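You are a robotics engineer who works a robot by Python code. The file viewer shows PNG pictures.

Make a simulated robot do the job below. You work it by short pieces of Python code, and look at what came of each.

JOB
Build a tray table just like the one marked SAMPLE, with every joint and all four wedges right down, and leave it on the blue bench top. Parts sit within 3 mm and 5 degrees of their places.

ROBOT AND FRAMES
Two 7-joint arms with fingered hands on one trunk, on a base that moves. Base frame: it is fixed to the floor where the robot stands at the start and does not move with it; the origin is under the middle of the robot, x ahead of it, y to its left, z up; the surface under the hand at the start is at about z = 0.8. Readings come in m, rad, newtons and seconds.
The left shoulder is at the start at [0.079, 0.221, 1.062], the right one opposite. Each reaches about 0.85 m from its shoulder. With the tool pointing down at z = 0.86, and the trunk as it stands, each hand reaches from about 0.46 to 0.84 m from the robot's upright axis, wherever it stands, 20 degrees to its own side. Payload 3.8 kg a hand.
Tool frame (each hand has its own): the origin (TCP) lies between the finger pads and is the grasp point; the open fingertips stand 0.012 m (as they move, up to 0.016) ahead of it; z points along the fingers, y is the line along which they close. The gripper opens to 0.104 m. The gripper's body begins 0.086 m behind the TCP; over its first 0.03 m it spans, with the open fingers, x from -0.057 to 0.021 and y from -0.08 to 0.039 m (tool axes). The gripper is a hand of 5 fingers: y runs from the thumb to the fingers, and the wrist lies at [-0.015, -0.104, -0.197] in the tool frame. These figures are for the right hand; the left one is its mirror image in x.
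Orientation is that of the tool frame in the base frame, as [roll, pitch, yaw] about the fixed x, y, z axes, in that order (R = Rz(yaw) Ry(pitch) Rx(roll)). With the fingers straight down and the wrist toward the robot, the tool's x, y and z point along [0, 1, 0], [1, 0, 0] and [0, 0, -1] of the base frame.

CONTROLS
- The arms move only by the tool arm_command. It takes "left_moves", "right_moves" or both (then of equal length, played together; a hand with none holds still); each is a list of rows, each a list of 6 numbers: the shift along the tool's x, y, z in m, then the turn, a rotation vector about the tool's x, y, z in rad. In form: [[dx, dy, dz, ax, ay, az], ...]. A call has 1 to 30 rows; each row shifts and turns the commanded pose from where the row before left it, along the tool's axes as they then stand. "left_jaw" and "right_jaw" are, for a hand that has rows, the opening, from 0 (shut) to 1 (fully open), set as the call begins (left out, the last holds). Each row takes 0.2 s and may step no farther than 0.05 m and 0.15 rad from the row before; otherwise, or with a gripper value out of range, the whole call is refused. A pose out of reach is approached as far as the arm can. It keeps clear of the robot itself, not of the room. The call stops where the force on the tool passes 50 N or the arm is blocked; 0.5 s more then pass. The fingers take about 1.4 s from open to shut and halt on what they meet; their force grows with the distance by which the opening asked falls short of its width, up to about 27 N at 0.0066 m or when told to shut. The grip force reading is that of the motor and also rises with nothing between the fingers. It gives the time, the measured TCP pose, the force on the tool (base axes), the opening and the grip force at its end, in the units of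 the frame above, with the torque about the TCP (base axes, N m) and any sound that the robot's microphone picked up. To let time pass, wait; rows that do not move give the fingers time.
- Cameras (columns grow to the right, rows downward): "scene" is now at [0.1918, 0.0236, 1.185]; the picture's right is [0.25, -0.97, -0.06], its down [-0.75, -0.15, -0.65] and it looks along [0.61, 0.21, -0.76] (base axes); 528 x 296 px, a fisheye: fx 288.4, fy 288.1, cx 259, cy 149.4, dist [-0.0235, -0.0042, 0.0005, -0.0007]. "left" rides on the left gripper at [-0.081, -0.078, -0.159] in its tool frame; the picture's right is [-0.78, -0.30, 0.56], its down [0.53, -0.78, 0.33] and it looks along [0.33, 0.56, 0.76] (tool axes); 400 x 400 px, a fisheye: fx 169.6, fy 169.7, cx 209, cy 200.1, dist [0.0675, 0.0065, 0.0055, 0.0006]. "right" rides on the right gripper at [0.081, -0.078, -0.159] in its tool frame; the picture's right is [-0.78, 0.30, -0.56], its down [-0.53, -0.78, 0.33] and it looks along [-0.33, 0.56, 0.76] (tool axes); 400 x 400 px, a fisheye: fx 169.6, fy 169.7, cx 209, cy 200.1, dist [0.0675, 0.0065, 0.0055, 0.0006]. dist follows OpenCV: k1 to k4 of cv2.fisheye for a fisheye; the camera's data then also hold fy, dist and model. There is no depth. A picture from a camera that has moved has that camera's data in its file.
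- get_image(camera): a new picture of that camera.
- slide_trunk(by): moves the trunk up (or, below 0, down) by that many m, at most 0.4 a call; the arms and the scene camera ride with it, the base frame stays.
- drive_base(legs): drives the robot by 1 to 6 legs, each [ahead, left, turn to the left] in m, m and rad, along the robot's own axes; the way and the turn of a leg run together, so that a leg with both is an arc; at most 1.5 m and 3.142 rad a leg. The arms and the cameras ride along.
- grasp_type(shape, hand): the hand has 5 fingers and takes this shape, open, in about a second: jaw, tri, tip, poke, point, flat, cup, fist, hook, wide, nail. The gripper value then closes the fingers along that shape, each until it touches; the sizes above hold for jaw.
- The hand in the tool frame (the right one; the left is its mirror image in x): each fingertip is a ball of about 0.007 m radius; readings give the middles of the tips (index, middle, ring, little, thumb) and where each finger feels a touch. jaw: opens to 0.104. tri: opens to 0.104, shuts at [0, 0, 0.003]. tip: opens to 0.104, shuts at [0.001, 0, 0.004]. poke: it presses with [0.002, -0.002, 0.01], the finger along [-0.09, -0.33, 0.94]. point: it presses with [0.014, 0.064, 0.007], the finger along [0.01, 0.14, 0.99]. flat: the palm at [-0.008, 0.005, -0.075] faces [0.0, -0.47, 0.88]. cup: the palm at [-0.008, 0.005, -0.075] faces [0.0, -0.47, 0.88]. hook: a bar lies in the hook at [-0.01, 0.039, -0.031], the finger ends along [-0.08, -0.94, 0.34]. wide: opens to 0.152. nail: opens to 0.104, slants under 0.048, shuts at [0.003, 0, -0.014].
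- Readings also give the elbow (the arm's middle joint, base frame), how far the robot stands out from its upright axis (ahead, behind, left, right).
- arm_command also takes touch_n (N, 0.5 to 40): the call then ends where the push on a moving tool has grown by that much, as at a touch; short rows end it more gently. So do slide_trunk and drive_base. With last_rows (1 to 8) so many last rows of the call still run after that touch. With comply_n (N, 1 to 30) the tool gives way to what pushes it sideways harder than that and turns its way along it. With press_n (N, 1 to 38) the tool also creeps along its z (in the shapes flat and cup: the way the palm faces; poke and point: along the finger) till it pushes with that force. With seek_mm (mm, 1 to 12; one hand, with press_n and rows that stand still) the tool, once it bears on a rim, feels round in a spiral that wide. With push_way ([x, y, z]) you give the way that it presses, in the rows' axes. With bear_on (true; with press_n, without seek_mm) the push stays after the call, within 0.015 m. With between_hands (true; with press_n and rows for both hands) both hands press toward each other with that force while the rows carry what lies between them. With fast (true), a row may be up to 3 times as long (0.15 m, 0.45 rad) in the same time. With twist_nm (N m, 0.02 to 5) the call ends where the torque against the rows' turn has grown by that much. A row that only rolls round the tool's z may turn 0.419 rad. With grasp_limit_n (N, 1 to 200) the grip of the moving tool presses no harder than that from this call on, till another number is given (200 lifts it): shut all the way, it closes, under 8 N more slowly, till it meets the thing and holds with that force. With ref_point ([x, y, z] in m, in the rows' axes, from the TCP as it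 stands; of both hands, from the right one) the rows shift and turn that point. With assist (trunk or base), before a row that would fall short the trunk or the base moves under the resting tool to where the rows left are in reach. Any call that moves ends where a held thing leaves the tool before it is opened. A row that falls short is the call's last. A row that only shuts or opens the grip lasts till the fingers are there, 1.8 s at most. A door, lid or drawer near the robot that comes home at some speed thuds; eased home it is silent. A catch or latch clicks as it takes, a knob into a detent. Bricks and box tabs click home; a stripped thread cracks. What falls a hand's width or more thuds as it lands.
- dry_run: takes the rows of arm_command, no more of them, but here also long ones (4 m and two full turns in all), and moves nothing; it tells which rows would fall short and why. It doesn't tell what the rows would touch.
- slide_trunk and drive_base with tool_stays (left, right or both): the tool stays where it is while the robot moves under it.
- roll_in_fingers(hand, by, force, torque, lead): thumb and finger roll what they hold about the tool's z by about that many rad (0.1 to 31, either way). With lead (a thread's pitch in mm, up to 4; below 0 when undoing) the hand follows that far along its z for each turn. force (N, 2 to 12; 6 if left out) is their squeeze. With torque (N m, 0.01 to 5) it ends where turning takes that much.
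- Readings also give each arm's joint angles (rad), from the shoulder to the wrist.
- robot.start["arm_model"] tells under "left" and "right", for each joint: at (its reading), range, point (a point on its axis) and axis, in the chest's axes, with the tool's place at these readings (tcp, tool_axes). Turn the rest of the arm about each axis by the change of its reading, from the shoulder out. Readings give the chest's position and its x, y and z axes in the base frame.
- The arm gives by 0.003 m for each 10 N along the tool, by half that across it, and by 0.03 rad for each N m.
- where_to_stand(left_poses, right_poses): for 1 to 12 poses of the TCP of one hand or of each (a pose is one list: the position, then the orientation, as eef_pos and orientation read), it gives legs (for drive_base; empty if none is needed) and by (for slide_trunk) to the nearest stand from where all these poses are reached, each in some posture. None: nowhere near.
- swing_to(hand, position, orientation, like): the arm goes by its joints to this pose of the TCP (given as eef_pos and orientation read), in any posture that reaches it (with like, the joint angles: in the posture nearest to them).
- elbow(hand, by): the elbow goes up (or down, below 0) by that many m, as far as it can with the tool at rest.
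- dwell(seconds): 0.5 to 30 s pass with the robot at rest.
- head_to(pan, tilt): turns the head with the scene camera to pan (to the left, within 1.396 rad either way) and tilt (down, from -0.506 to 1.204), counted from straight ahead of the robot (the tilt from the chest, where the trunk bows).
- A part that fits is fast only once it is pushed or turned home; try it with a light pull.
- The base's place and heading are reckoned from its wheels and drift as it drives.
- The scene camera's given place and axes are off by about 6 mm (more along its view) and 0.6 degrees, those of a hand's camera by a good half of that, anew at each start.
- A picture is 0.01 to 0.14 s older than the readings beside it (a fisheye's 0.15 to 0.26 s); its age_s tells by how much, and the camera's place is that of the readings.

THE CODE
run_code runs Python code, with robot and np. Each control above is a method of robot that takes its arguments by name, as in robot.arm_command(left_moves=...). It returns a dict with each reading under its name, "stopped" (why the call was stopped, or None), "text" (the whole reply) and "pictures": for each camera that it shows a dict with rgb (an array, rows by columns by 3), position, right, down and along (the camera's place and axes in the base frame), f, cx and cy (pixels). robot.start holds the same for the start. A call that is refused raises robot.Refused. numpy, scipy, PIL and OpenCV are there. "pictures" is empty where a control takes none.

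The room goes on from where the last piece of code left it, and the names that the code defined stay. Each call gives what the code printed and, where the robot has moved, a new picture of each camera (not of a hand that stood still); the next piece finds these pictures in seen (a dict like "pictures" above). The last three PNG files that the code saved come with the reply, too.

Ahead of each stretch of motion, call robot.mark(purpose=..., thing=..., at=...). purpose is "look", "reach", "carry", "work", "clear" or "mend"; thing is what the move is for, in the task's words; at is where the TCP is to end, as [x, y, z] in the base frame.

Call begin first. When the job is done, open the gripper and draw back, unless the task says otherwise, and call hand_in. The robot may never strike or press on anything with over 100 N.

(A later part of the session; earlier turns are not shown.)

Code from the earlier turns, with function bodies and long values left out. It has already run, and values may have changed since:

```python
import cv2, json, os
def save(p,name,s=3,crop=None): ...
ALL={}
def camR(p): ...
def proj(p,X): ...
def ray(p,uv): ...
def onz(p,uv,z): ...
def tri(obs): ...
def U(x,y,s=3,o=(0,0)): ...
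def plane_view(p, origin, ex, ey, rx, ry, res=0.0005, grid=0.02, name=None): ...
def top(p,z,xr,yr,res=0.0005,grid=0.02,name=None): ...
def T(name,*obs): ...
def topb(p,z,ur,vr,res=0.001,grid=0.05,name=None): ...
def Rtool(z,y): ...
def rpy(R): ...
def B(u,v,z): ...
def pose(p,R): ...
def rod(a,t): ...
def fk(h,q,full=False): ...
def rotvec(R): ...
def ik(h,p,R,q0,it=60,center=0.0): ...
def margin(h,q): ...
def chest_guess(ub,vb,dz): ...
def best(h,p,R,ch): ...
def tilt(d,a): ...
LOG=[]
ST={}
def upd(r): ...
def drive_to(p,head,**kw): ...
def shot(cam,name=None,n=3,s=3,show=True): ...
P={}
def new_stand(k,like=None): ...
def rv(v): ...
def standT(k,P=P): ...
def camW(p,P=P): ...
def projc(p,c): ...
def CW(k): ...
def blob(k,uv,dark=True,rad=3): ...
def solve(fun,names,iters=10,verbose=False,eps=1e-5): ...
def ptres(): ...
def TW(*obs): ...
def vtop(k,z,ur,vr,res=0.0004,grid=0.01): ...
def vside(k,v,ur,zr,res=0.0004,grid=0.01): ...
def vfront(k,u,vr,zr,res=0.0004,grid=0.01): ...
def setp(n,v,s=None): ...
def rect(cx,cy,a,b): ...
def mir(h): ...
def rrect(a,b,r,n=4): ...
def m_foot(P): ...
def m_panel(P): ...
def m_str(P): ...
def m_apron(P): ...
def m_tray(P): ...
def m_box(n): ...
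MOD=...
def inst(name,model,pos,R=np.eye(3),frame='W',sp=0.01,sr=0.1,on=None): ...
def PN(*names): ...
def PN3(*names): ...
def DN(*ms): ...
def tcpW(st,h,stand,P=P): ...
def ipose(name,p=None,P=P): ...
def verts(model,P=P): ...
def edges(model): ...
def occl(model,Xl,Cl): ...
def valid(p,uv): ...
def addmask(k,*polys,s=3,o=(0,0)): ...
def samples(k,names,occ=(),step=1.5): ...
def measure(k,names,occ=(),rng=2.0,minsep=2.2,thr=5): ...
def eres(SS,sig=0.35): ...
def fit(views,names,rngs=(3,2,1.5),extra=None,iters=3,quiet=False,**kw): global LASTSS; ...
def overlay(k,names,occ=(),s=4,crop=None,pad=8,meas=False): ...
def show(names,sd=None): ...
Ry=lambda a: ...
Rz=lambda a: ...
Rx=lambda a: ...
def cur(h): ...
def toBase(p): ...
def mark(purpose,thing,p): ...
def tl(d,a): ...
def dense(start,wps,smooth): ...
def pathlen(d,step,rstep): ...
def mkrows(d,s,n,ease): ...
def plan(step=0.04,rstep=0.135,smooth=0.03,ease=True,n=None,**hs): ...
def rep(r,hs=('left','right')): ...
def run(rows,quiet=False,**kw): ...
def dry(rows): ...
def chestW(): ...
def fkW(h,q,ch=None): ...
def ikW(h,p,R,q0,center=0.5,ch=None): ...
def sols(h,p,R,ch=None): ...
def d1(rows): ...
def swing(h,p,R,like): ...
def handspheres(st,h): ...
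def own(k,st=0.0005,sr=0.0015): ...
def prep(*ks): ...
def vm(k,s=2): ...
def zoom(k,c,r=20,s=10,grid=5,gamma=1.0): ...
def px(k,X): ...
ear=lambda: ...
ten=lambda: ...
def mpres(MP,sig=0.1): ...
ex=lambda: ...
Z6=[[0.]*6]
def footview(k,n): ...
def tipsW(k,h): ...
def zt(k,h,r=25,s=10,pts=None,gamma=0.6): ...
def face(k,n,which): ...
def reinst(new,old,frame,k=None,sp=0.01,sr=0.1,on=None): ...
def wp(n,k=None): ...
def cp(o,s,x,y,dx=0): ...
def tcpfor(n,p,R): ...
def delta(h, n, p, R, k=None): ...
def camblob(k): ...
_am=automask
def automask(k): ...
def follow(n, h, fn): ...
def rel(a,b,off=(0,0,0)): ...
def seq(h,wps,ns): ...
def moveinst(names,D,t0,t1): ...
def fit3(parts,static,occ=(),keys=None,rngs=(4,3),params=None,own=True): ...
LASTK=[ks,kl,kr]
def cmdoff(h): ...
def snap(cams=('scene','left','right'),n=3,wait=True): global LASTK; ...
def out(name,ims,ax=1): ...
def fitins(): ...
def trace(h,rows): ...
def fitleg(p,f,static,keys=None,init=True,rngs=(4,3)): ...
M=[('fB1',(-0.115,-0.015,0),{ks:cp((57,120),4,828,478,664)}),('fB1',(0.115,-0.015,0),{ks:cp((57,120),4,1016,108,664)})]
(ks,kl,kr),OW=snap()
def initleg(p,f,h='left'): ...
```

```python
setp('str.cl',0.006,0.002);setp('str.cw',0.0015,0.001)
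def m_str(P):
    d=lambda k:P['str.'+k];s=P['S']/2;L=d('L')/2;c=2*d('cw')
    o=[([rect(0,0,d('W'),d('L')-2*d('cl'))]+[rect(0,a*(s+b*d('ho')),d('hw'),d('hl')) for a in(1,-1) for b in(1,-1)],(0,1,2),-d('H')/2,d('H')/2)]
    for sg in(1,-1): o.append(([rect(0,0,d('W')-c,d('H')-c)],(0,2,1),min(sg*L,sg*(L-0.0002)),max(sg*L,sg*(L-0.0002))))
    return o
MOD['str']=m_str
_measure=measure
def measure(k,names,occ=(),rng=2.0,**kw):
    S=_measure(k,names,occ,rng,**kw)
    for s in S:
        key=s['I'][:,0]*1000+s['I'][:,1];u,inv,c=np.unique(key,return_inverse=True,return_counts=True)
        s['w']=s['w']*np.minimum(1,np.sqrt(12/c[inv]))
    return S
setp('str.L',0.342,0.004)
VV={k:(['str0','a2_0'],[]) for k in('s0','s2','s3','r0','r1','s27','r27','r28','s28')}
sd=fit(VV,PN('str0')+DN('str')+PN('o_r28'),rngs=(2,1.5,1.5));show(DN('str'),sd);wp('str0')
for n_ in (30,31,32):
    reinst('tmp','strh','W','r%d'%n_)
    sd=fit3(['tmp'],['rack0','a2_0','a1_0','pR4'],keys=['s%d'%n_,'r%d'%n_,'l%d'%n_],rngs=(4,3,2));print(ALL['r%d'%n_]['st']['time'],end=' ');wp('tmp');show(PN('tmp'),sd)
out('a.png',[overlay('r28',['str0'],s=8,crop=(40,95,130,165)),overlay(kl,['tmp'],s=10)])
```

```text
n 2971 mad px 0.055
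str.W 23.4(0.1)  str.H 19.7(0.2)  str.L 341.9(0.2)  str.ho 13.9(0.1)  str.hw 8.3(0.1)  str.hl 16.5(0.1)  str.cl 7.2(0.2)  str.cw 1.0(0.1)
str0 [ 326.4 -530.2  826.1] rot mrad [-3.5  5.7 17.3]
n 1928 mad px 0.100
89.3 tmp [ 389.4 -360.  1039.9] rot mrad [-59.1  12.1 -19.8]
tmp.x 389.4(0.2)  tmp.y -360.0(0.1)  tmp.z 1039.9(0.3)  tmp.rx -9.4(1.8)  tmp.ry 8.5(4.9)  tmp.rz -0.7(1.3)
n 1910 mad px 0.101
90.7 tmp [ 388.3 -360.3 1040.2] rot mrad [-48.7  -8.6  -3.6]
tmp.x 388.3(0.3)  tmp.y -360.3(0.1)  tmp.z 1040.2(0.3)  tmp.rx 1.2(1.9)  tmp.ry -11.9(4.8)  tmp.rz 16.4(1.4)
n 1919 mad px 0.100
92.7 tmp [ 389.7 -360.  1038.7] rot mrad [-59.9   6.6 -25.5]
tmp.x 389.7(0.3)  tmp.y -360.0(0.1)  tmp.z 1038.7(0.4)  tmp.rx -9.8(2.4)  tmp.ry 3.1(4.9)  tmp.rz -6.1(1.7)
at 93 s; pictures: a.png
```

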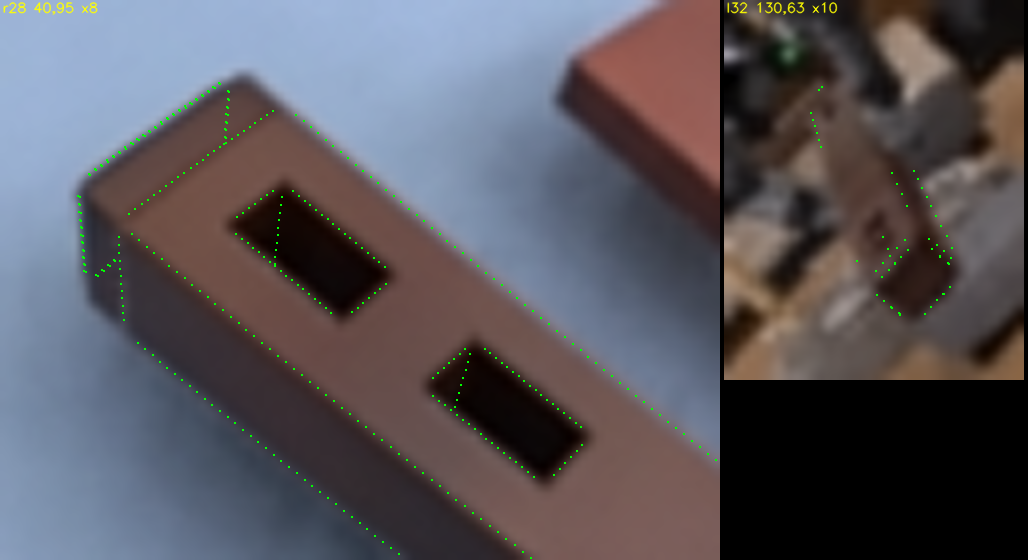

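```python
def shift(k0,k1,c,r=9):
    a=ALL[k0]['rgb'].astype(np.float32).mean(2);b=ALL[k1]['rgb'].astype(np.float32).mean(2)
    ys,xs=np.mgrid[-r:r+1,-r:r+1].astype(np.float32);A=cv2.remap(a,xs+np.float32(c[0]),ys+np.float32(c[1]),cv2.INTER_CUBIC);A=(A-A.mean())/A.std()
    def f(d):
        Bq=cv2.remap(b,xs+np.float32(c[0]+d[0]),ys+np.float32(c[1]+d[1]),cv2.INTER_CUBIC);return ((Bq-Bq.mean())/Bq.std()-A).ravel()
    d=np.zeros(2)
    for i in range(15):
        J=np.array([(f(d+e)-f(d-e))/0.5 for e in np.eye(2)*0.25]).T;d-=np.linalg.lstsq(J,f(d),rcond=None)[0]
    return np.round(d,2)
R,t=ipose('tmp')
for nm,X,cams in(('left holes',t+R@[0,0.134,0.01],'rs'),('right holes',t+R@[0,-0.134,0.01],'r'),('rack dot',np.array([0.613,-0.197,0.836]),'rs')):
    for c in cams:
        q=px(c+'30',X);print(nm,c,shift(c+'30',c+'31',q,7),shift(c+'30',c+'32',q,7),'per mm u',np.round(px(c+'30',X+[0.001,0,0])-q,2),'z',np.round(px(c+'30',X+[0,0,0.001])-q,2))
```

```text
left holes r [-2.17  1.12] [ 0.59 -0.07] per mm u [ 0.74 -0.67] z [ 0.15 -0.62]
left holes s [1.86 0.75] [-0.7  0.3] per mm u [-0.34 -0.57] z [ 0.32 -0.73]
right holes r [-0.66 -0.65] [0.2 1. ] per mm u [ 0.09 -0.65] z [ 0.61 -0.01]
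rack dot r [0.03 0.02] [-0.05 -0.1 ] per mm u [ 0.23 -0.2 ] z [ 0.13 -0.23]
rack dot s [ 0.09 -0.03] [0.1  0.05] per mm u [-0.08 -0.31] z [ 0.11 -0.38]
at 93 s; pictures: none, as the robot has not moved
```

```python
reinst('strh','tmp','right',kr)
I3=np.eye(3);Rc_=Rx(0.006)@Rz(0.01)
w=[tcpfor('strh',(0.385,-0.15,1.062),Rc_),tcpfor('strh',(0.365,0.089,1.062),Rc_),tcpfor('strh',(0.365,0.089,0.91),Rc_),tcpfor('strh',(0.414,0.078,0.8717),Rc_)]
rows=plan(right=w,step=0.032,smooth=0.022)
t=robot.dry_run(**rows)['text'].split('\n')[0];print(len(rows['right_moves']),t)
if 'short' not in t:
    run(rows)
    (ks,kl,kr),OW=snap();reinst('str2','strh','W',kr)
    save(ALL[kr],'a.png',3)
    out('b.png',[overlay(ks,['str2','pR4','fA3','pL2','fB1'],s=3),overlay(kl,['str2','pR4','fA3'],['pL2'],s=4)])
```

```text
22 every row is in reach
t 97.6 stopped: None
  right [414.3  63.5 875. ] z [ 0.027 -0.071 -0.997] y [0.999 0.035 0.025] F [-0.4 -0.  -1. ] T [-0.   -0.03 -0.01] open 0.019 grip 11.9 q [ 2.22  0.04 -1.84  1.84  1.24 -1.42  1.79]
  > left_touch: [[-0.0092, 0.0037, 0.0042], [0.0079, 0.0025, 0.0042], -, -, [-0.0002, -0.0063, 0.0026]]
  > right_touch: [[0.0079, 0.0109, 0.0044], [-0.0095, 0.0107, 0.0036], -, -, [-0.0004, -0.0128, 0.0036]]
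  > right joints allow a turn about the tool's z of: [1.396, -3.316]
at 98 s; pictures: scene, right, a.png, b.png
```

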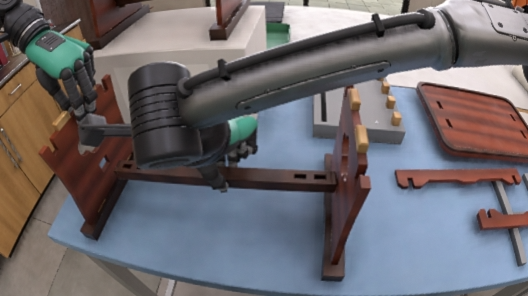

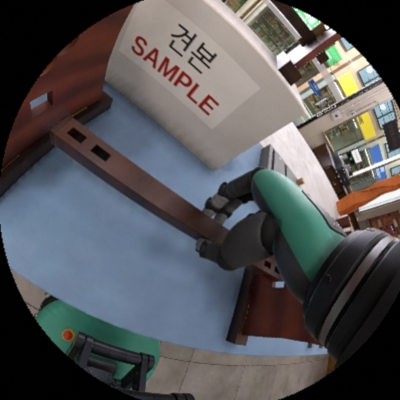

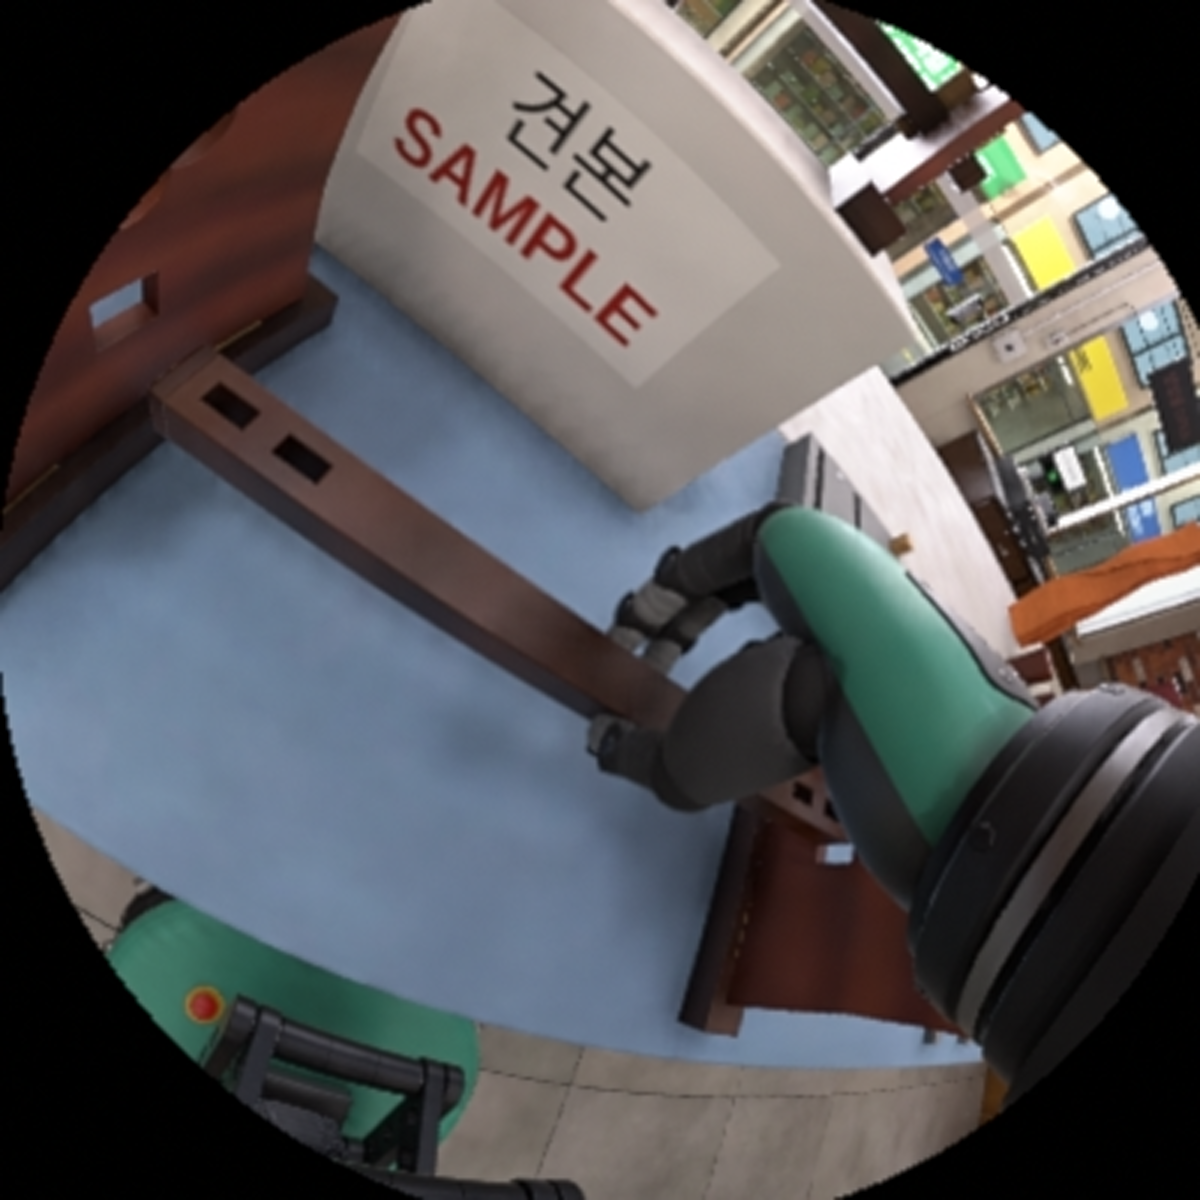

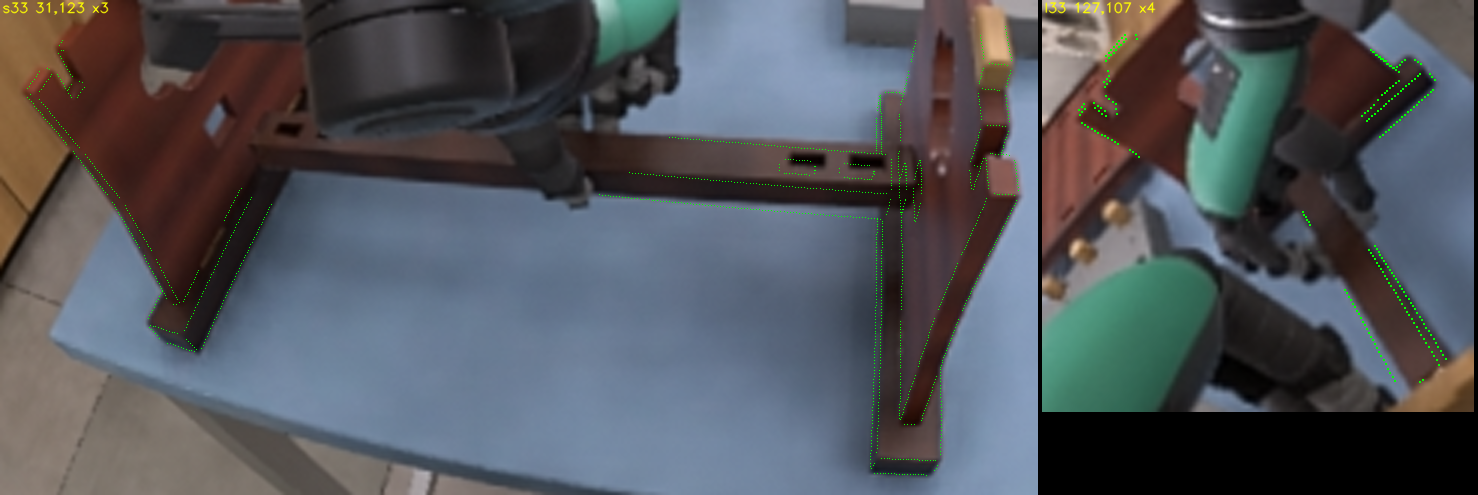

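```python
def hole(i): return lambda:np.array([0,[-1,-1,1,1][i]*(P['S']/2+[1,-1,-1,1][i]*P['str.ho']),P['str.H']/2])
M=[('str2',hole(0),{ks:cp((31,123),3,866,161)}),('str2',hole(1),{ks:cp((31,123),3,807,159),kr:U(802,792)}),('str2',hole(2),{kr:U(302,459)}),('str2',hole(3),{kr:U(231,405),ks:cp((31,123),3,289,129)})]
solve(lambda:mpres(M,0.5),['str2.x','str2.y','str2.z','str2.rx','str2.rz']);wp('str2');print(np.round(mpres(M,1),1))
def slim(k):
    # tighter mask for the head picture: hands and wrists only
    _am(k);p=ALL[k];Rc,tc=camW(p)
    for h in('left','right'):
        if h==p['cam']:continue
        R,t=tcpW(p['st'],h,p['stand']);sg=1 if h=='right' else -1
        Rs,ts=standT(p['stand']);el=Rs@np.array(p['st'][h+'_elbow'])+ts;wr=R@[-sg*0.015,-0.104,-0.197]+t
        L=[(R@[sg*0.089,-0.091,-0.177]+t,0.022),(R@[sg*0.05,-0.085,-0.172]+t,0.01)]+[(wr+(el-wr)*a,0.024 if 0.1<a<0.9 else 0.045) for a in np.linspace(0,1,16)]
        for X,r in L:
            c=(X-tc)@Rc;d=np.linalg.norm(c);q=projc(p,c)
            if c[2]/d>0.2: cv2.circle(p['mask'],(int(q[0]),int(q[1])),int(1.05*p['f']*r/d+1),1,-1)
automask=slim
for k in LASTK: slim(k)
def tipgap(s,pn,sg):
    Rs_,ts_=ipose(s);Rp,tp=ipose(pn);tip=ts_+Rs_@[0,sg*P['str.L']/2,0];hc=tp+Rp@[0,-sg*P['panel.T']/2,-P['panel.hz']]
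    ax=ts_+Rs_[:,1]*((hc-ts_)@Rs_[:,1])
    print('tip-hole mm',np.round(1000*(tip-hc),1),'axis at face',np.round(1000*(ax-hc),1));return tip,hc
def fitall():
    global sd
    sd=fit3(['str2','pR4','pL2','fB1','fA3'],['sbox0','rack0'],params=PN('str2','pL2')+PN3('fB1','fA3')+['pR4.x','pR4.y','pR4.z','pR4.rx','pR4.rz'],rngs=(3,2))
    for n in('str2','pR4','fA3','pL2','fB1'):wp(n)
fitall();tipgap('str2','pR4',-1);show(PN('str2'),sd)
out('a.png',[overlay(ks,['str2','pR4','fA3'],s=8,crop=(280,145,380,215)),overlay(kr,['str2','pR4','fA3'],s=7,crop=(220,245,330,355))])
```

```text
str2 [412.5  74.5 873.5] rot mrad [ 7.5 -5.1 54.7]
[-0.5  0.2 -0.6  0.1  0.5 -0.2  1.   0.3  0.   0.2 -1.  -0.1]
n 2295 mad px 0.103
str2 [413.2  75.3 872.3] rot mrad [-12.9  -2.3  40.2]
pR4 [ 413.1 -104.   991.8] rot mrad [-0.4 -2.4 -1.1]
fA3 [ 413.9 -103.8  799.7] rot mrad [0.  0.  9.6]
pL2 [413.2 279.3 991.7] rot mrad [ 43.4  -2.5 -26.8]
fB1 [413.8 286.9 799.7] rot mrad [  0.   0. -28.]
tip-hole mm [6.6 3.8 2.4] axis at face [6.8 0.3 2.5]
str2.x 413.2(0.3)  str2.y 75.3(0.2)  str2.z 872.3(0.3)  str2.rx -23.3(2.2)  str2.ry 2.8(5.7)  str2.rz 30.5(1.6)
at 98 s; pictures: a.png
```

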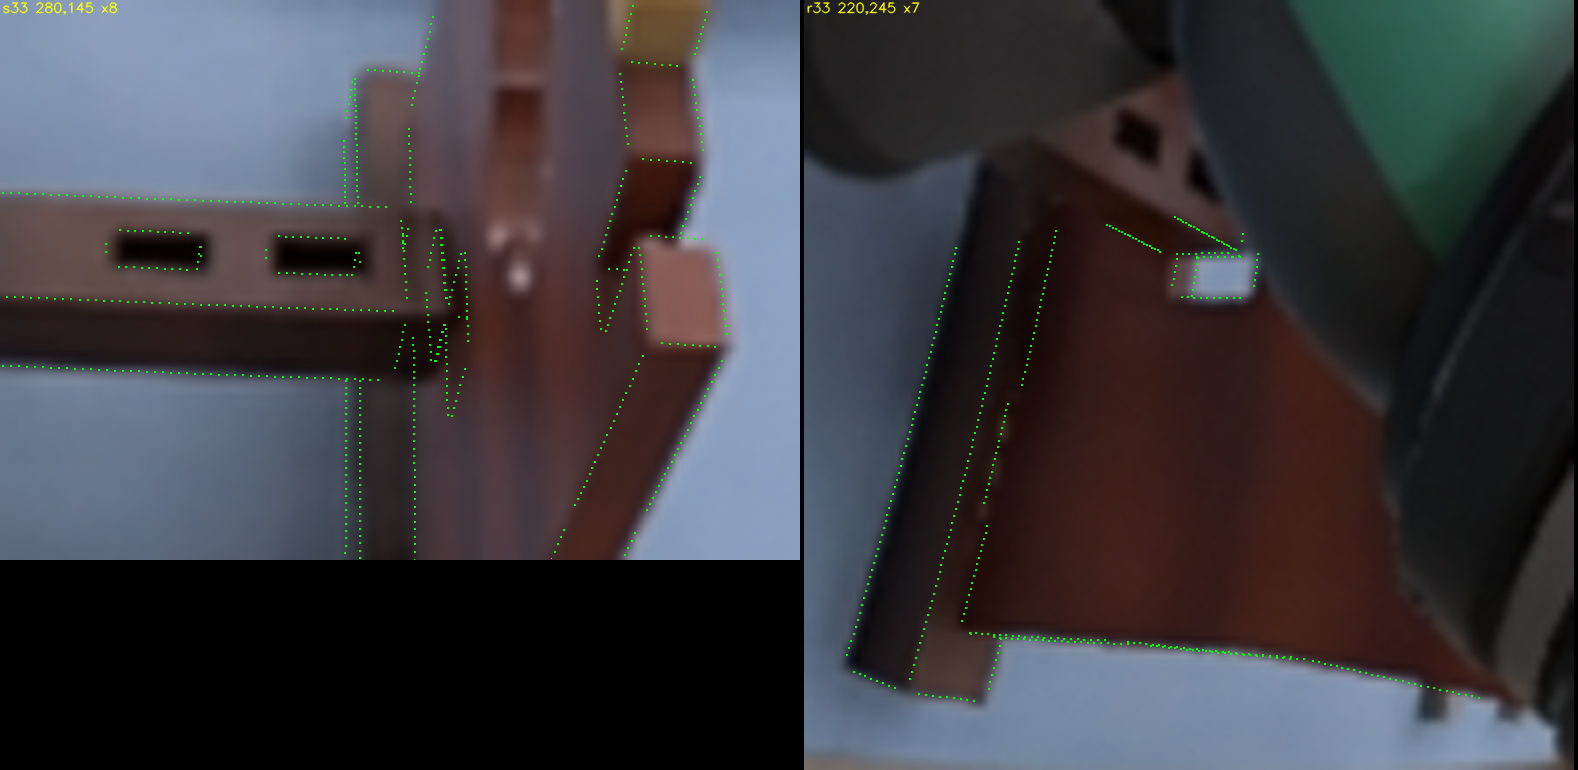

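```python
def centroid(k,uv,r=None,dark=True):
    im=ALL[k]['rgb'].astype(np.float32).mean(2);r=r or 8;S_=4
    ys,xs=np.mgrid[-r*S_:r*S_+1,-r*S_:r*S_+1].astype(np.float32)/S_
    A=cv2.remap(im,xs+np.float32(uv[0]),ys+np.float32(uv[1]),cv2.INTER_CUBIC)
    if not dark:A=-A
    near=np.hypot(xs,ys)<2.5;j=np.argmin(np.where(near,A,1e9));lo=A.ravel()[j]
    thr=lo+0.35*(np.percentile(A,70)-lo)
    for it in range(3):
        n,lab=cv2.connectedComponents((A<thr).astype(np.uint8));m=lab==lab.ravel()[j]
        ring=(cv2.dilate(m.astype(np.uint8),np.ones((13,13),np.uint8))>0)&~(cv2.dilate(m.astype(np.uint8),np.ones((9,9),np.uint8))>0)
        thr=(np.percentile(A[m],40)+np.median(A[ring]))/2 if ring.any() else thr
    return np.array([xs[m].mean(),ys[m].mean()])+uv,m.sum()/S_**2
def holeobs(n,spec):
    M=[]
    for k,idx in spec.items():
        R,t=ipose(n,ALL[k])
        for i in idx:
            q=px(k,R@hole(i)()+t);c,a=centroid(k,q,13);c,a=centroid(k,c,13);M.append((n,hole(i),{k:c}));print(k,i,'obs-model',np.round(c-q,2),'area',round(a,1),end='; ')
    print();return M
_=holeobs('str0',{'r28':[1,2,3],'s28':[],'s2':[0,1,2,3],'r1':[0,1,2,3],'r27':[2,3],'s3':[2,3]})
M=holeobs('str2',{ks:[0,1,3],kr:[1,2,3]})
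sd=solve(lambda:mpres(M,0.2),['str2.x','str2.y','str2.z','str2.rx','str2.rz'])[1];wp('str2');print(np.round(mpres(M,1),2));show(PN('str2'),sd)
```

```text
r28 1 obs-model [-3.87 -6.29] area 538.1; r28 2 obs-model [-0.06 -0.03] area 165.8; r28 3 obs-model [0.1 0.1] area 161.4; s2 0 obs-model [-0.16 -0.1 ] area 12.2; s2 1 obs-model [ 0.07 -0.09] area 14.4; s2 2 obs-model [-0.15  0.19] area 30.3; s2 3 obs-model [-0.03  0.04] area 34.9; r1 0 obs-model [ 0.11 -0.23] area 8.4; r1 1 obs-model [ 0.15 -0.06] area 10.7; r1 2 obs-model [ 0.16 -0.16] area 19.0; r1 3 obs-model [0.42 0.03] area 19.1; r27 2 obs-model [ 0.04 -0.66] area 71.2; r27 3 obs-model [ 0.07 -0.54] area 73.2; s3 2 obs-model [0.11 0.03] area 24.5; s3 3 obs-model [0.16 0.02] area 28.5; 
s33 0 obs-model [1.26 0.02] area 51.4; s33 1 obs-model [1.21 0.11] area 47.8; s33 3 obs-model [-0.21 -0.18] area 32.5; r33 1 obs-model [-0.56 -0.39] area 34.3; r33 2 obs-model [-0.24 -0.17] area 156.5; r33 3 obs-model [-0.24 -0.09] area 148.2; 
str2 [413.3  74.9 872.4] rot mrad [-2.2 -2.3 47.2]
[-1.03  0.09 -0.88 -0.03 -0.11 -0.03  0.1  -0.04  0.33  0.26 -0.04 -0.06]
str2.x 413.3(0.2)  str2.y 74.9(0.3)  str2.z 872.4(0.3)  str2.rx -12.6(3.3)  str2.ry 2.8  str2.rz 37.5(2.3)
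at 98 s; pictures: none, as the robot has not moved
```

```python
_own=own
def own(k,st=0.0009,sr=0.0025): return _own(k,st,sr)
for k in LASTK: own(k)
def fitall(spec,parts=None,quiet=False):
    global sd,M
    M=holeobs('str2',spec)
    VV={k:(['str2','pR4','pL2','fB1','fA3','sbox0','rack0','a1_0','a2_0'],[]) for k in LASTK}
    nm=PN('str2','pL2')+PN3('fB1','fA3')+['pR4.x','pR4.y','pR4.z','pR4.rx','pR4.rz']+[n for k in LASTK for n in PN('o_'+k)]
    solve(lambda:mpres(M,0.3),['str2.x','str2.y','str2.z','str2.rx','str2.rz'])
    sd=fit(VV,nm,rngs=(2.5,2,1.5),extra=lambda:np.repeat(mpres(M,0.3),6))
    print(np.round(mpres(M,1),2))
    for n in('str2','pR4','fA3','pL2','fB1'):wp(n)
fitall({ks:[0,1,3],kr:[1,2,3]});tipgap('str2','pR4',-1);show(PN('str2'),sd)
for k in LASTK:show(PN('o_'+k))
```

```text
s33 0 obs-model [ 1.3  -0.14] area 51.4; s33 1 obs-model [ 1.09 -0.03] area 47.8; s33 3 obs-model [ 0.13 -0.04] area 32.6; r33 1 obs-model [-0.09  0.6 ] area 34.3; r33 2 obs-model [-1.57 -0.41] area 156.0; r33 3 obs-model [-1.29 -0.18] area 148.2; 
n 2577 mad px 0.103
[-0.47  0.09 -0.27 -0.02  0.02 -0.1   0.15 -0.01  0.37  0.25 -0.04 -0.12]
str2 [413.6  74.3 872.4] rot mrad [-0.2 -4.7 48.7]
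pR4 [ 413.5 -103.8  991.6] rot mrad [-1.4 -2.4 -2.4]
fA3 [ 414.2 -103.8  799.7] rot mrad [0.  0.  8.3]
pL2 [413.3 278.8 991.7] rot mrad [ 44.1  -3.2 -26.4]
fB1 [414.  286.6 799.7] rot mrad [  0.    0.  -27.8]
tip-hole mm [8.1 2.8 0.6] axis at face [8.2 0.4 0.6]
str2.x 413.6(0.2)  str2.y 74.3(0.2)  str2.z 872.4(0.2)  str2.rx -10.7(1.3)  str2.ry 0.5(5.4)  str2.rz 38.9(1.0)
o_s33.x 0.2  o_s33.y 1.0  o_s33.z -0.9  o_s33.rx -1.0  o_s33.ry -1.2  o_s33.rz -0.5
o_l33.x 0.2  o_l33.y -2.4  o_l33.z -0.7  o_l33.rx 4.1  o_l33.ry -1.7  o_l33.rz -1.8
o_r33.x 1.3  o_r33.y -1.5  o_r33.z -0.6  o_r33.rx 1.2  o_r33.ry 0.6  o_r33.rz 1.8
at 98 s; pictures: none, as the robot has not moved
```

```python
def aim(gap,du=0,dz=0,R=I3):
    Rp,tp=ipose('pR4');hc=tp+Rp@[0,P['panel.T']/2,-P['panel.hz']]
    return delta('right','str2',hc+[du,gap,dz]+R@[0,P['str.L']/2,0],R)
follow('str2','right',lambda:run(plan(right=[aim(0.004)],n=3)))
(ks,kl,kr),OW=snap()
fitall({ks:[0,1,3],kr:[1,2,3]});tipgap('str2','pR4',-1)
k0=ks
Rq,tq=ipose('str2');Xh=tq+Rq@hole(0)();print(px(ks,Xh+[0.001,0,0])-px(ks,Xh),px(ks,Xh+[0,0,0.001])-px(ks,Xh))
for i in range(6):
    (ks,kl,kr),OW=snap();print(ST['time'],centroid(ks,px(k0,Xh),13)[0]-px(k0,Xh),ST['right_grip_force'],ST['right_opening'])
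```

```text
t 99.2 stopped: None
  right [413.   64.9 875.6] z [ 0.014 -0.074 -0.997] y [ 1.    -0.009  0.015] F [ 0.3  0.3 -0.2] T [-0.03 -0.03  0.03] open 0.0195 grip 12.1 q [ 2.21  0.02 -1.83  1.81  1.26 -1.45  1.82]
  > left_touch: [[-0.0107, 0.0031, 0.0045], [0.0077, 0.0022, 0.0039], -, -, [0.0009, -0.0072, 0.0034]]
  > right_touch: [[0.0092, 0.0116, 0.004], [-0.009, 0.0098, 0.0033], -, -, [0.0003, -0.0132, 0.003]]
  > right joints allow a turn about the tool's z of: [1.396, -3.316]
s34 0 obs-model [-0.42  1.49] area 51.6; s34 1 obs-model [-0.59  1.28] area 51.5; s34 3 obs-model [-3.27 -0.1 ] area 6.9; r34 1 obs-model [-1.37  0.48] area 34.8; r34 2 obs-model [-1.12 -3.67] area 150.2; r34 3 obs-model [ 0.03 -3.36] area 140.9; 
n 2552 mad px 0.099
[-0.36  0.04 -0.27  0.01  3.38 -0.68  0.2  -0.11  0.32  0.22 -0.03 -0.09]
str2 [413.   77.3 872.3] rot mrad [ -4.7   7.4 -12.2]
pR4 [ 413.5 -103.7  991.9] rot mrad [-1.5 -2.4 -2.1]
fA3 [ 414.3 -103.4  799.7] rot mrad [ 0.   0.  11.6]
pL2 [413.2 279.8 991.3] rot mrad [ 24.2  -4.5 -82. ]
fB1 [414.3 284.6 799.7] rot mrad [  0.    0.  -79.9]
tip-hole mm [-2.8  5.6  1. ] axis at face [-2.9  0.   1. ]
[ 0.01147451 -0.56571938] [ 0.08194298 -0.45575379]
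100.2 [ 0.5131579  -0.05203349] 12.0 0.0195
100.7 [ 0.49246079 -0.04101327] 11.7 0.0195
101.2 [ 0.4958134 -0.0451555] 12.2 0.0195
101.7 [ 0.47562426 -0.06093936] 11.9 0.0195
102.2 [ 0.49219689 -0.06362545] 12.2 0.0195
102.7 [ 0.47438163 -0.08097762] 11.7 0.0195
at 103 s; pictures: scene
```

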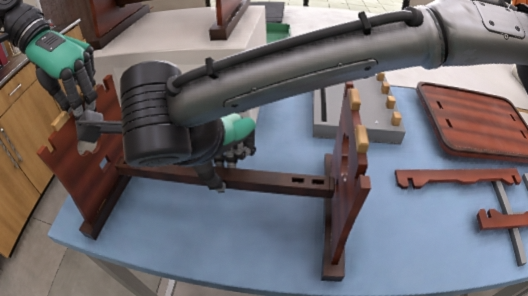

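```python
def shiftby(h,d,n,R=None,**kw):
    p,Rh=cur(h);return run(seq(h,[(p+np.asarray(d),Rh if R is None else R@Rh)],[n]),**kw)
mark("work","stretcher into right side panel",cur('right')[0]+[0,-0.042,0])
follow('str2','right',lambda:shiftby('right',[0.0028,-0.003,-0.001],3,quiet=True))
(ks,kl,kr),OW=snap()
fitall({ks:[0,1],kr:[1,2,3]});tipgap('str2','pR4',-1)
out('a.png',[overlay(ks,['str2','pR4','fA3'],s=8,crop=(280,145,380,215)),zoom(kr,(275,280),(35,35),10,10,0.6)])
```

```text
s41 0 obs-model [ 1.14 -0.34] area 49.6; s41 1 obs-model [ 0.89 -0.39] area 49.6; r41 1 obs-model [1.02 0.21] area 35.0; r41 2 obs-model [-1.13 -2.05] area 149.8; r41 3 obs-model [-0.96 -2.03] area 140.8; 
n 2509 mad px 0.097
[-0.5   0.06 -0.36  0.07  0.08 -0.07  0.29  0.15 -0.08 -0.1 ]
str2 [415.7  75.  870.8] rot mrad [ -4.   10.  -13.3]
pR4 [ 413.5 -103.8  991.9] rot mrad [-1.2 -2.4 -3.2]
fA3 [ 414.3 -103.8  799.7] rot mrad [0.  0.  9.4]
pL2 [413.3 279.4 991.4] rot mrad [ 27.3  -4.3 -74.4]
fB1 [414.2 284.5 799.7] rot mrad [  0.    0.  -78.3]
tip-hole mm [-0.4  3.2 -0.6] axis at face [-0.4  0.  -0.6]
at 104 s; pictures: scene, right, a.png
```

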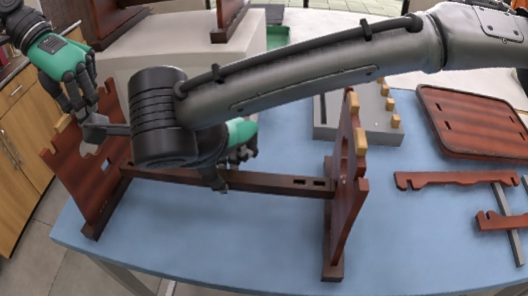

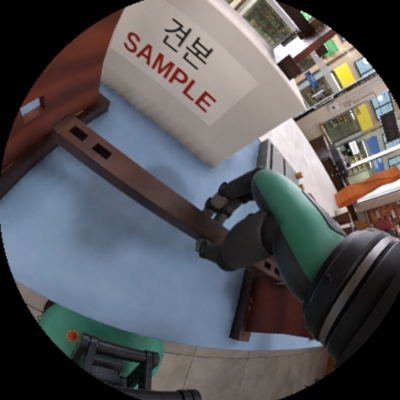

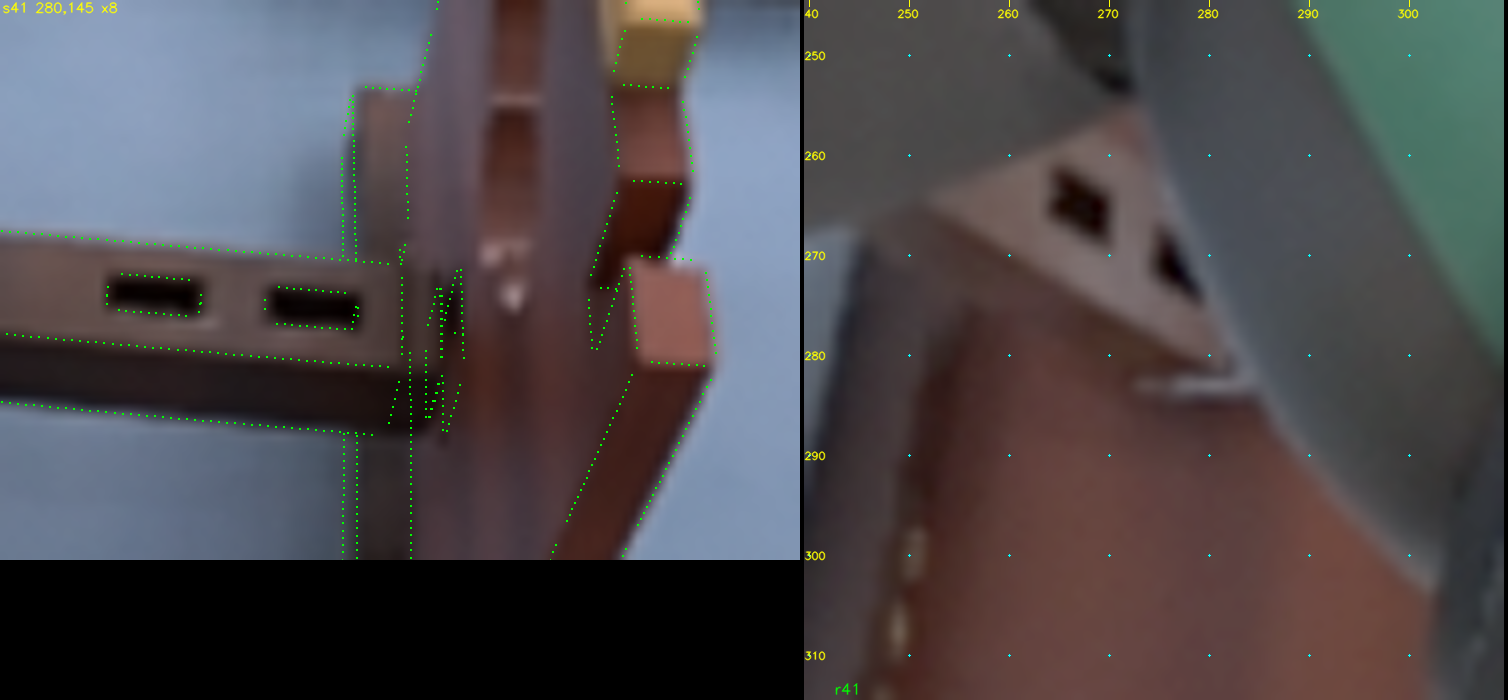

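```python
p,R=cur('right')
follow('str2','right',lambda:run(seq('right',[(p+[0.0004,-0.002,0.0006],R),(p+[0.0004,-0.0095,0.0006],R)],[1,4]),quiet=True))
(ks,kl,kr),OW=snap()
fitall({ks:[0,1],kr:[1,2,3]});tipgap('str2','pR4',-1)
out('a.png',[overlay(ks,['str2','pR4','fA3'],s=8,crop=(280,145,380,215)),zoom(kr,(275,280),(35,35),8,10,0.6)])
```

```text
s42 0 obs-model [0.85 0.36] area 49.9; s42 1 obs-model [0.82 0.41] area 51.8; r42 1 obs-model [-0.47  0.81] area 34.5; r42 2 obs-model [-1.71 -0.3 ] area 149.5; r42 3 obs-model [-1.41 -0.15] area 141.7; 
n 2498 mad px 0.098
[-0.32  0.1  -0.35  0.01  0.05  0.09  0.34  0.26  0.06 -0.01]
str2 [416.2  65.  871.6] rot mrad [ -4.3   8.7 -15.4]
pR4 [ 413.5 -103.6  991.6] rot mrad [-2.  -2.4 -3.9]
fA3 [ 414.2 -105.   799.7] rot mrad [ 0.   0.  -3.3]
pL2 [413.3 279.1 991.3] rot mrad [ 28.4  -3.3 -75.6]
fB1 [414.1 284.3 799.7] rot mrad [  0.    0.  -78.7]
tip-hole mm [-0.2 -6.9  0.4] axis at face [-0.1  0.   0.4]
at 106 s; pictures: scene, right, a.png
```

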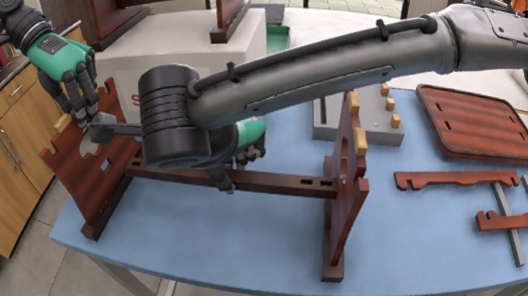

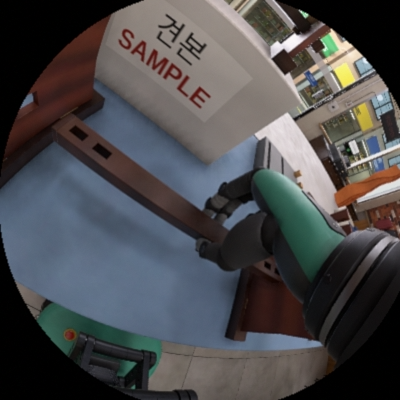

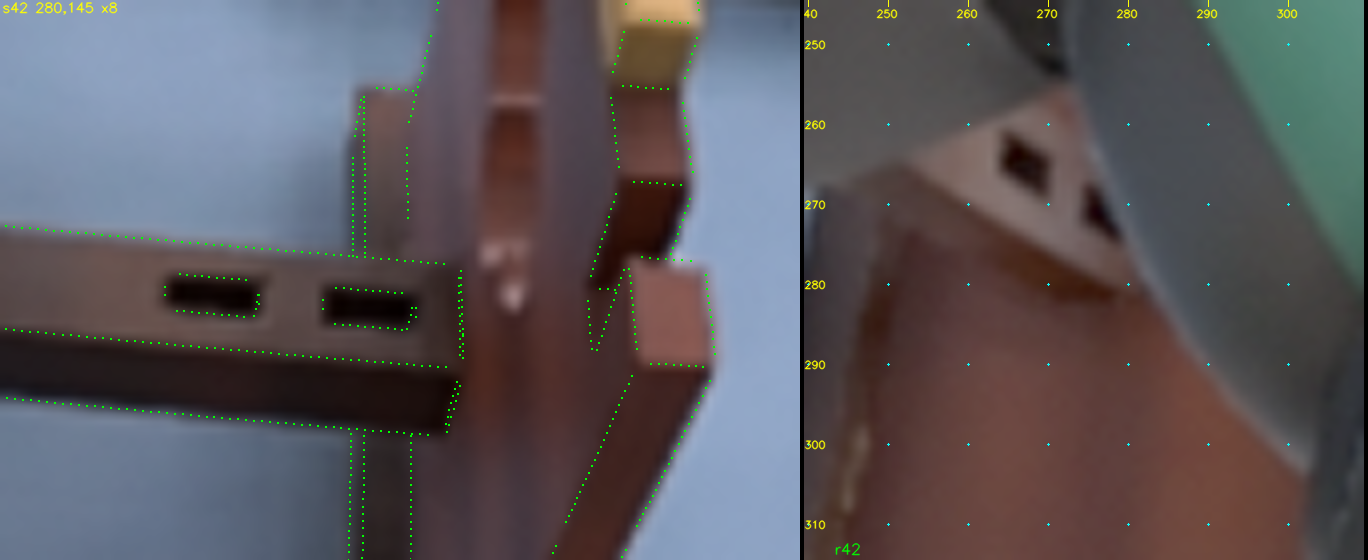

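```python
tr=delta('right','str2',(0.4137,0.0306,0.8717),I3)
Rp,tp=ipose('pL2');ph,Rh=cur('left')
tlft=(np.array([0.4137+(ph[0]-tp[0]),0.2135+(ph[1]-tp[1]),ph[2]]),Rx(-0.015)@Rz(0.07)@Rh)
rows=plan(right=[tr],left=[tlft],n=11)
mark("work","stretcher through both side panels",tr[0])
fB=ipose('fB1')[1]
follow('str2','right',lambda:follow('pL2','left',lambda:run(rows)))
(ks,kl,kr),OW=snap()
inst('fB1','foot',(0.414,0.220,0),Rz(-0.01),on='zb');initleg('pL2','fB1')
out('a.png',[overlay(ks,['str2','pR4','fA3','pL2','fB1'],s=4)]);out('b.png',[overlay(kr,['str2','pL2','fB1'],s=4,crop=(0,20,200,240)),overlay(kl,['pL2','fB1'],s=4)])
```

```text
t 108.3 stopped: None
  right [414.5  17.8 875.1] z [ 0.024 -0.074 -0.997] y [1.    0.001 0.024] F [-0.9 -0.5 -1.3] T [-0.01 -0.03  0.01] open 0.0198 grip 12.0 q [ 2.24  0.17 -1.87  1.97  1.23 -1.42  1.83]
  left [415.  214.9 981.6] z [-0.002 -0.029 -1.   ] y [-0.032 -0.999  0.029] F [-0.7  0.2 -2.3] T [ 0.04  0.02 -0.01] open 0.0031 grip 12.0 q [ 1.68  1.29 -1.09  1.78  2.2  -1.58 -1.  ]
  > left_touch: [[-0.0083, 0.0025, 0.004], [0.0086, 0.0029, 0.0033], -, -, [0.0001, -0.0073, 0.0043]]
  > right_touch: [[0.0092, 0.0112, 0.0043], [-0.0096, 0.0108, 0.003], -, -, [0.0001, -0.0134, 0.0032]]
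  > left joints allow a turn about the tool's z of: [1.92, -4.014]
  > right joints allow a turn about the tool's z of: [1.571, -4.189]
at 109 s; pictures: scene, right, left, a.png, b.png
```

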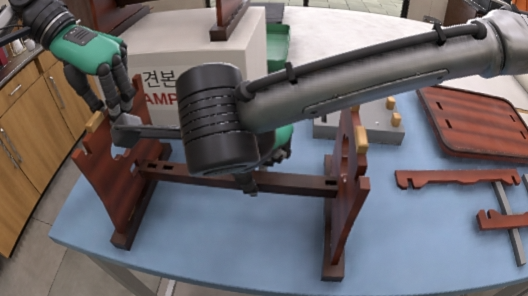

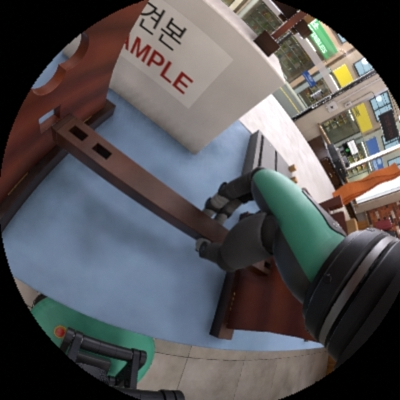

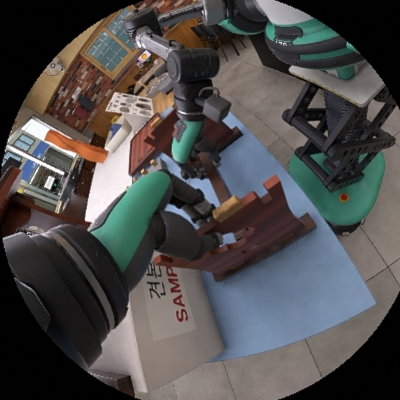

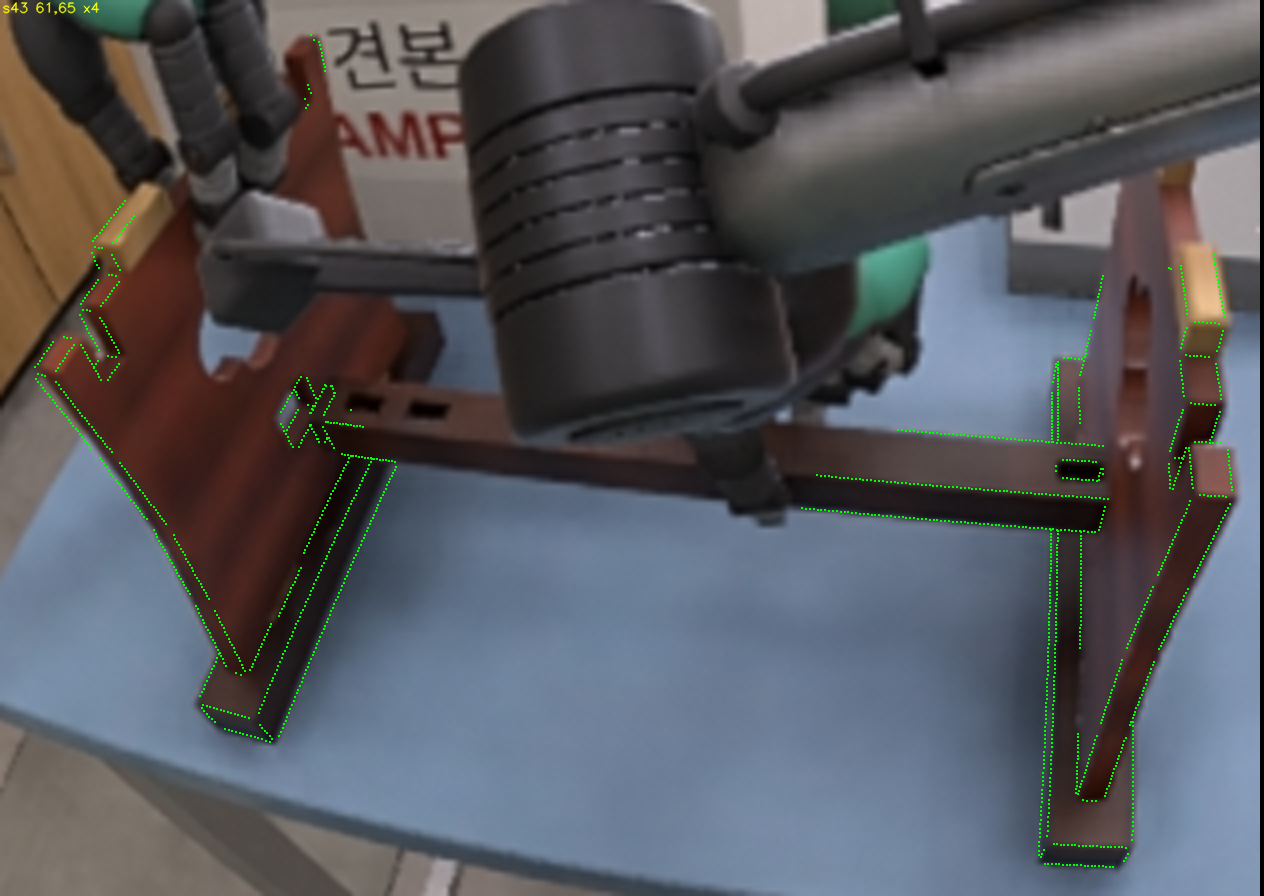

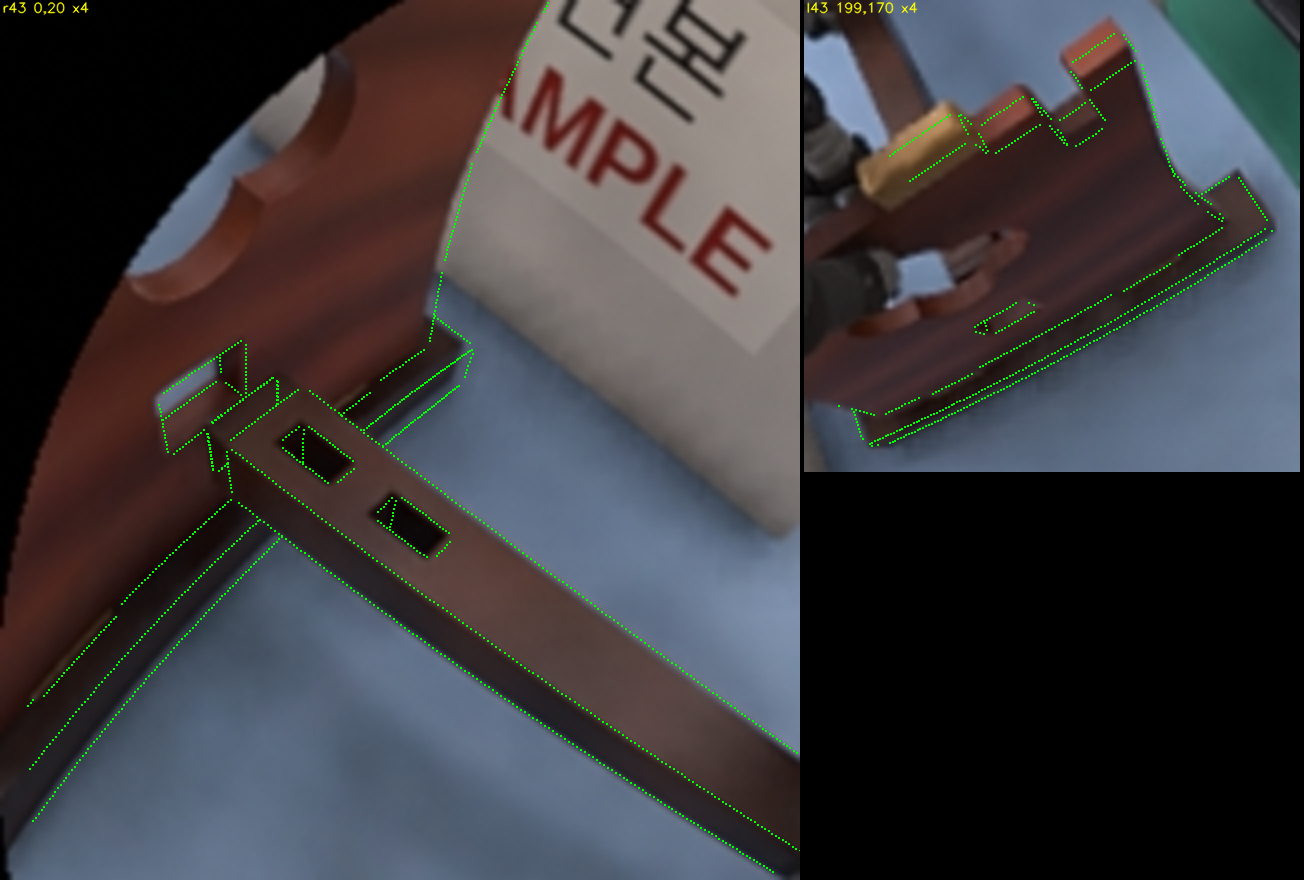

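```python
P['pL2.y']-=0.002;P['pL2.rx']+=0.01
fitall({ks:[1,2,3],kr:[1,2,3]});tipgap('str2','pL2',1);tipgap('str2','pR4',-1)
out('a.png',[overlay(kr,['str2','pL2','fB1'],s=10,crop=(30,95,120,165)),overlay(kl,['pL2','fB1'],s=4)])
```

```text
s43 1 obs-model [0.44 0.24] area 53.2; s43 2 obs-model [-0.35 -0.  ] area 36.6; s43 3 obs-model [-0.72 -0.15] area 36.3; r43 1 obs-model [-0.58  0.09] area 40.8; r43 2 obs-model [-1.49 -0.66] area 151.1; r43 3 obs-model [-1.04 -0.41] area 143.3; 
n 2513 mad px 0.092
[-0.79 -0.05 -0.08 -0.02  0.32  0.11 -0.17  0.22  0.19  0.12  0.02 -0.04]
str2 [413.4  31.2 872.9] rot mrad [-6.5 -4.8 -8.1]
pR4 [ 413.3 -103.8  991.9] rot mrad [-1.2 -2.4 -1. ]
fA3 [ 414.1 -103.8  799.7] rot mrad [0.  0.  9.1]
pL2 [414.6 213.9 992. ] rot mrad [44.2 10.   8.5]
fB1 [412.6 222.2 799.7] rot mrad [0.  0.  6.1]
tip-hole mm [  1.4 -12.3  -0.3] axis at face [ 1.5 -0.  -0.4]
tip-hole mm [ -1.7 -40.5   1.9] axis at face [-1.3  0.   1.6]
at 109 s; pictures: a.png
```

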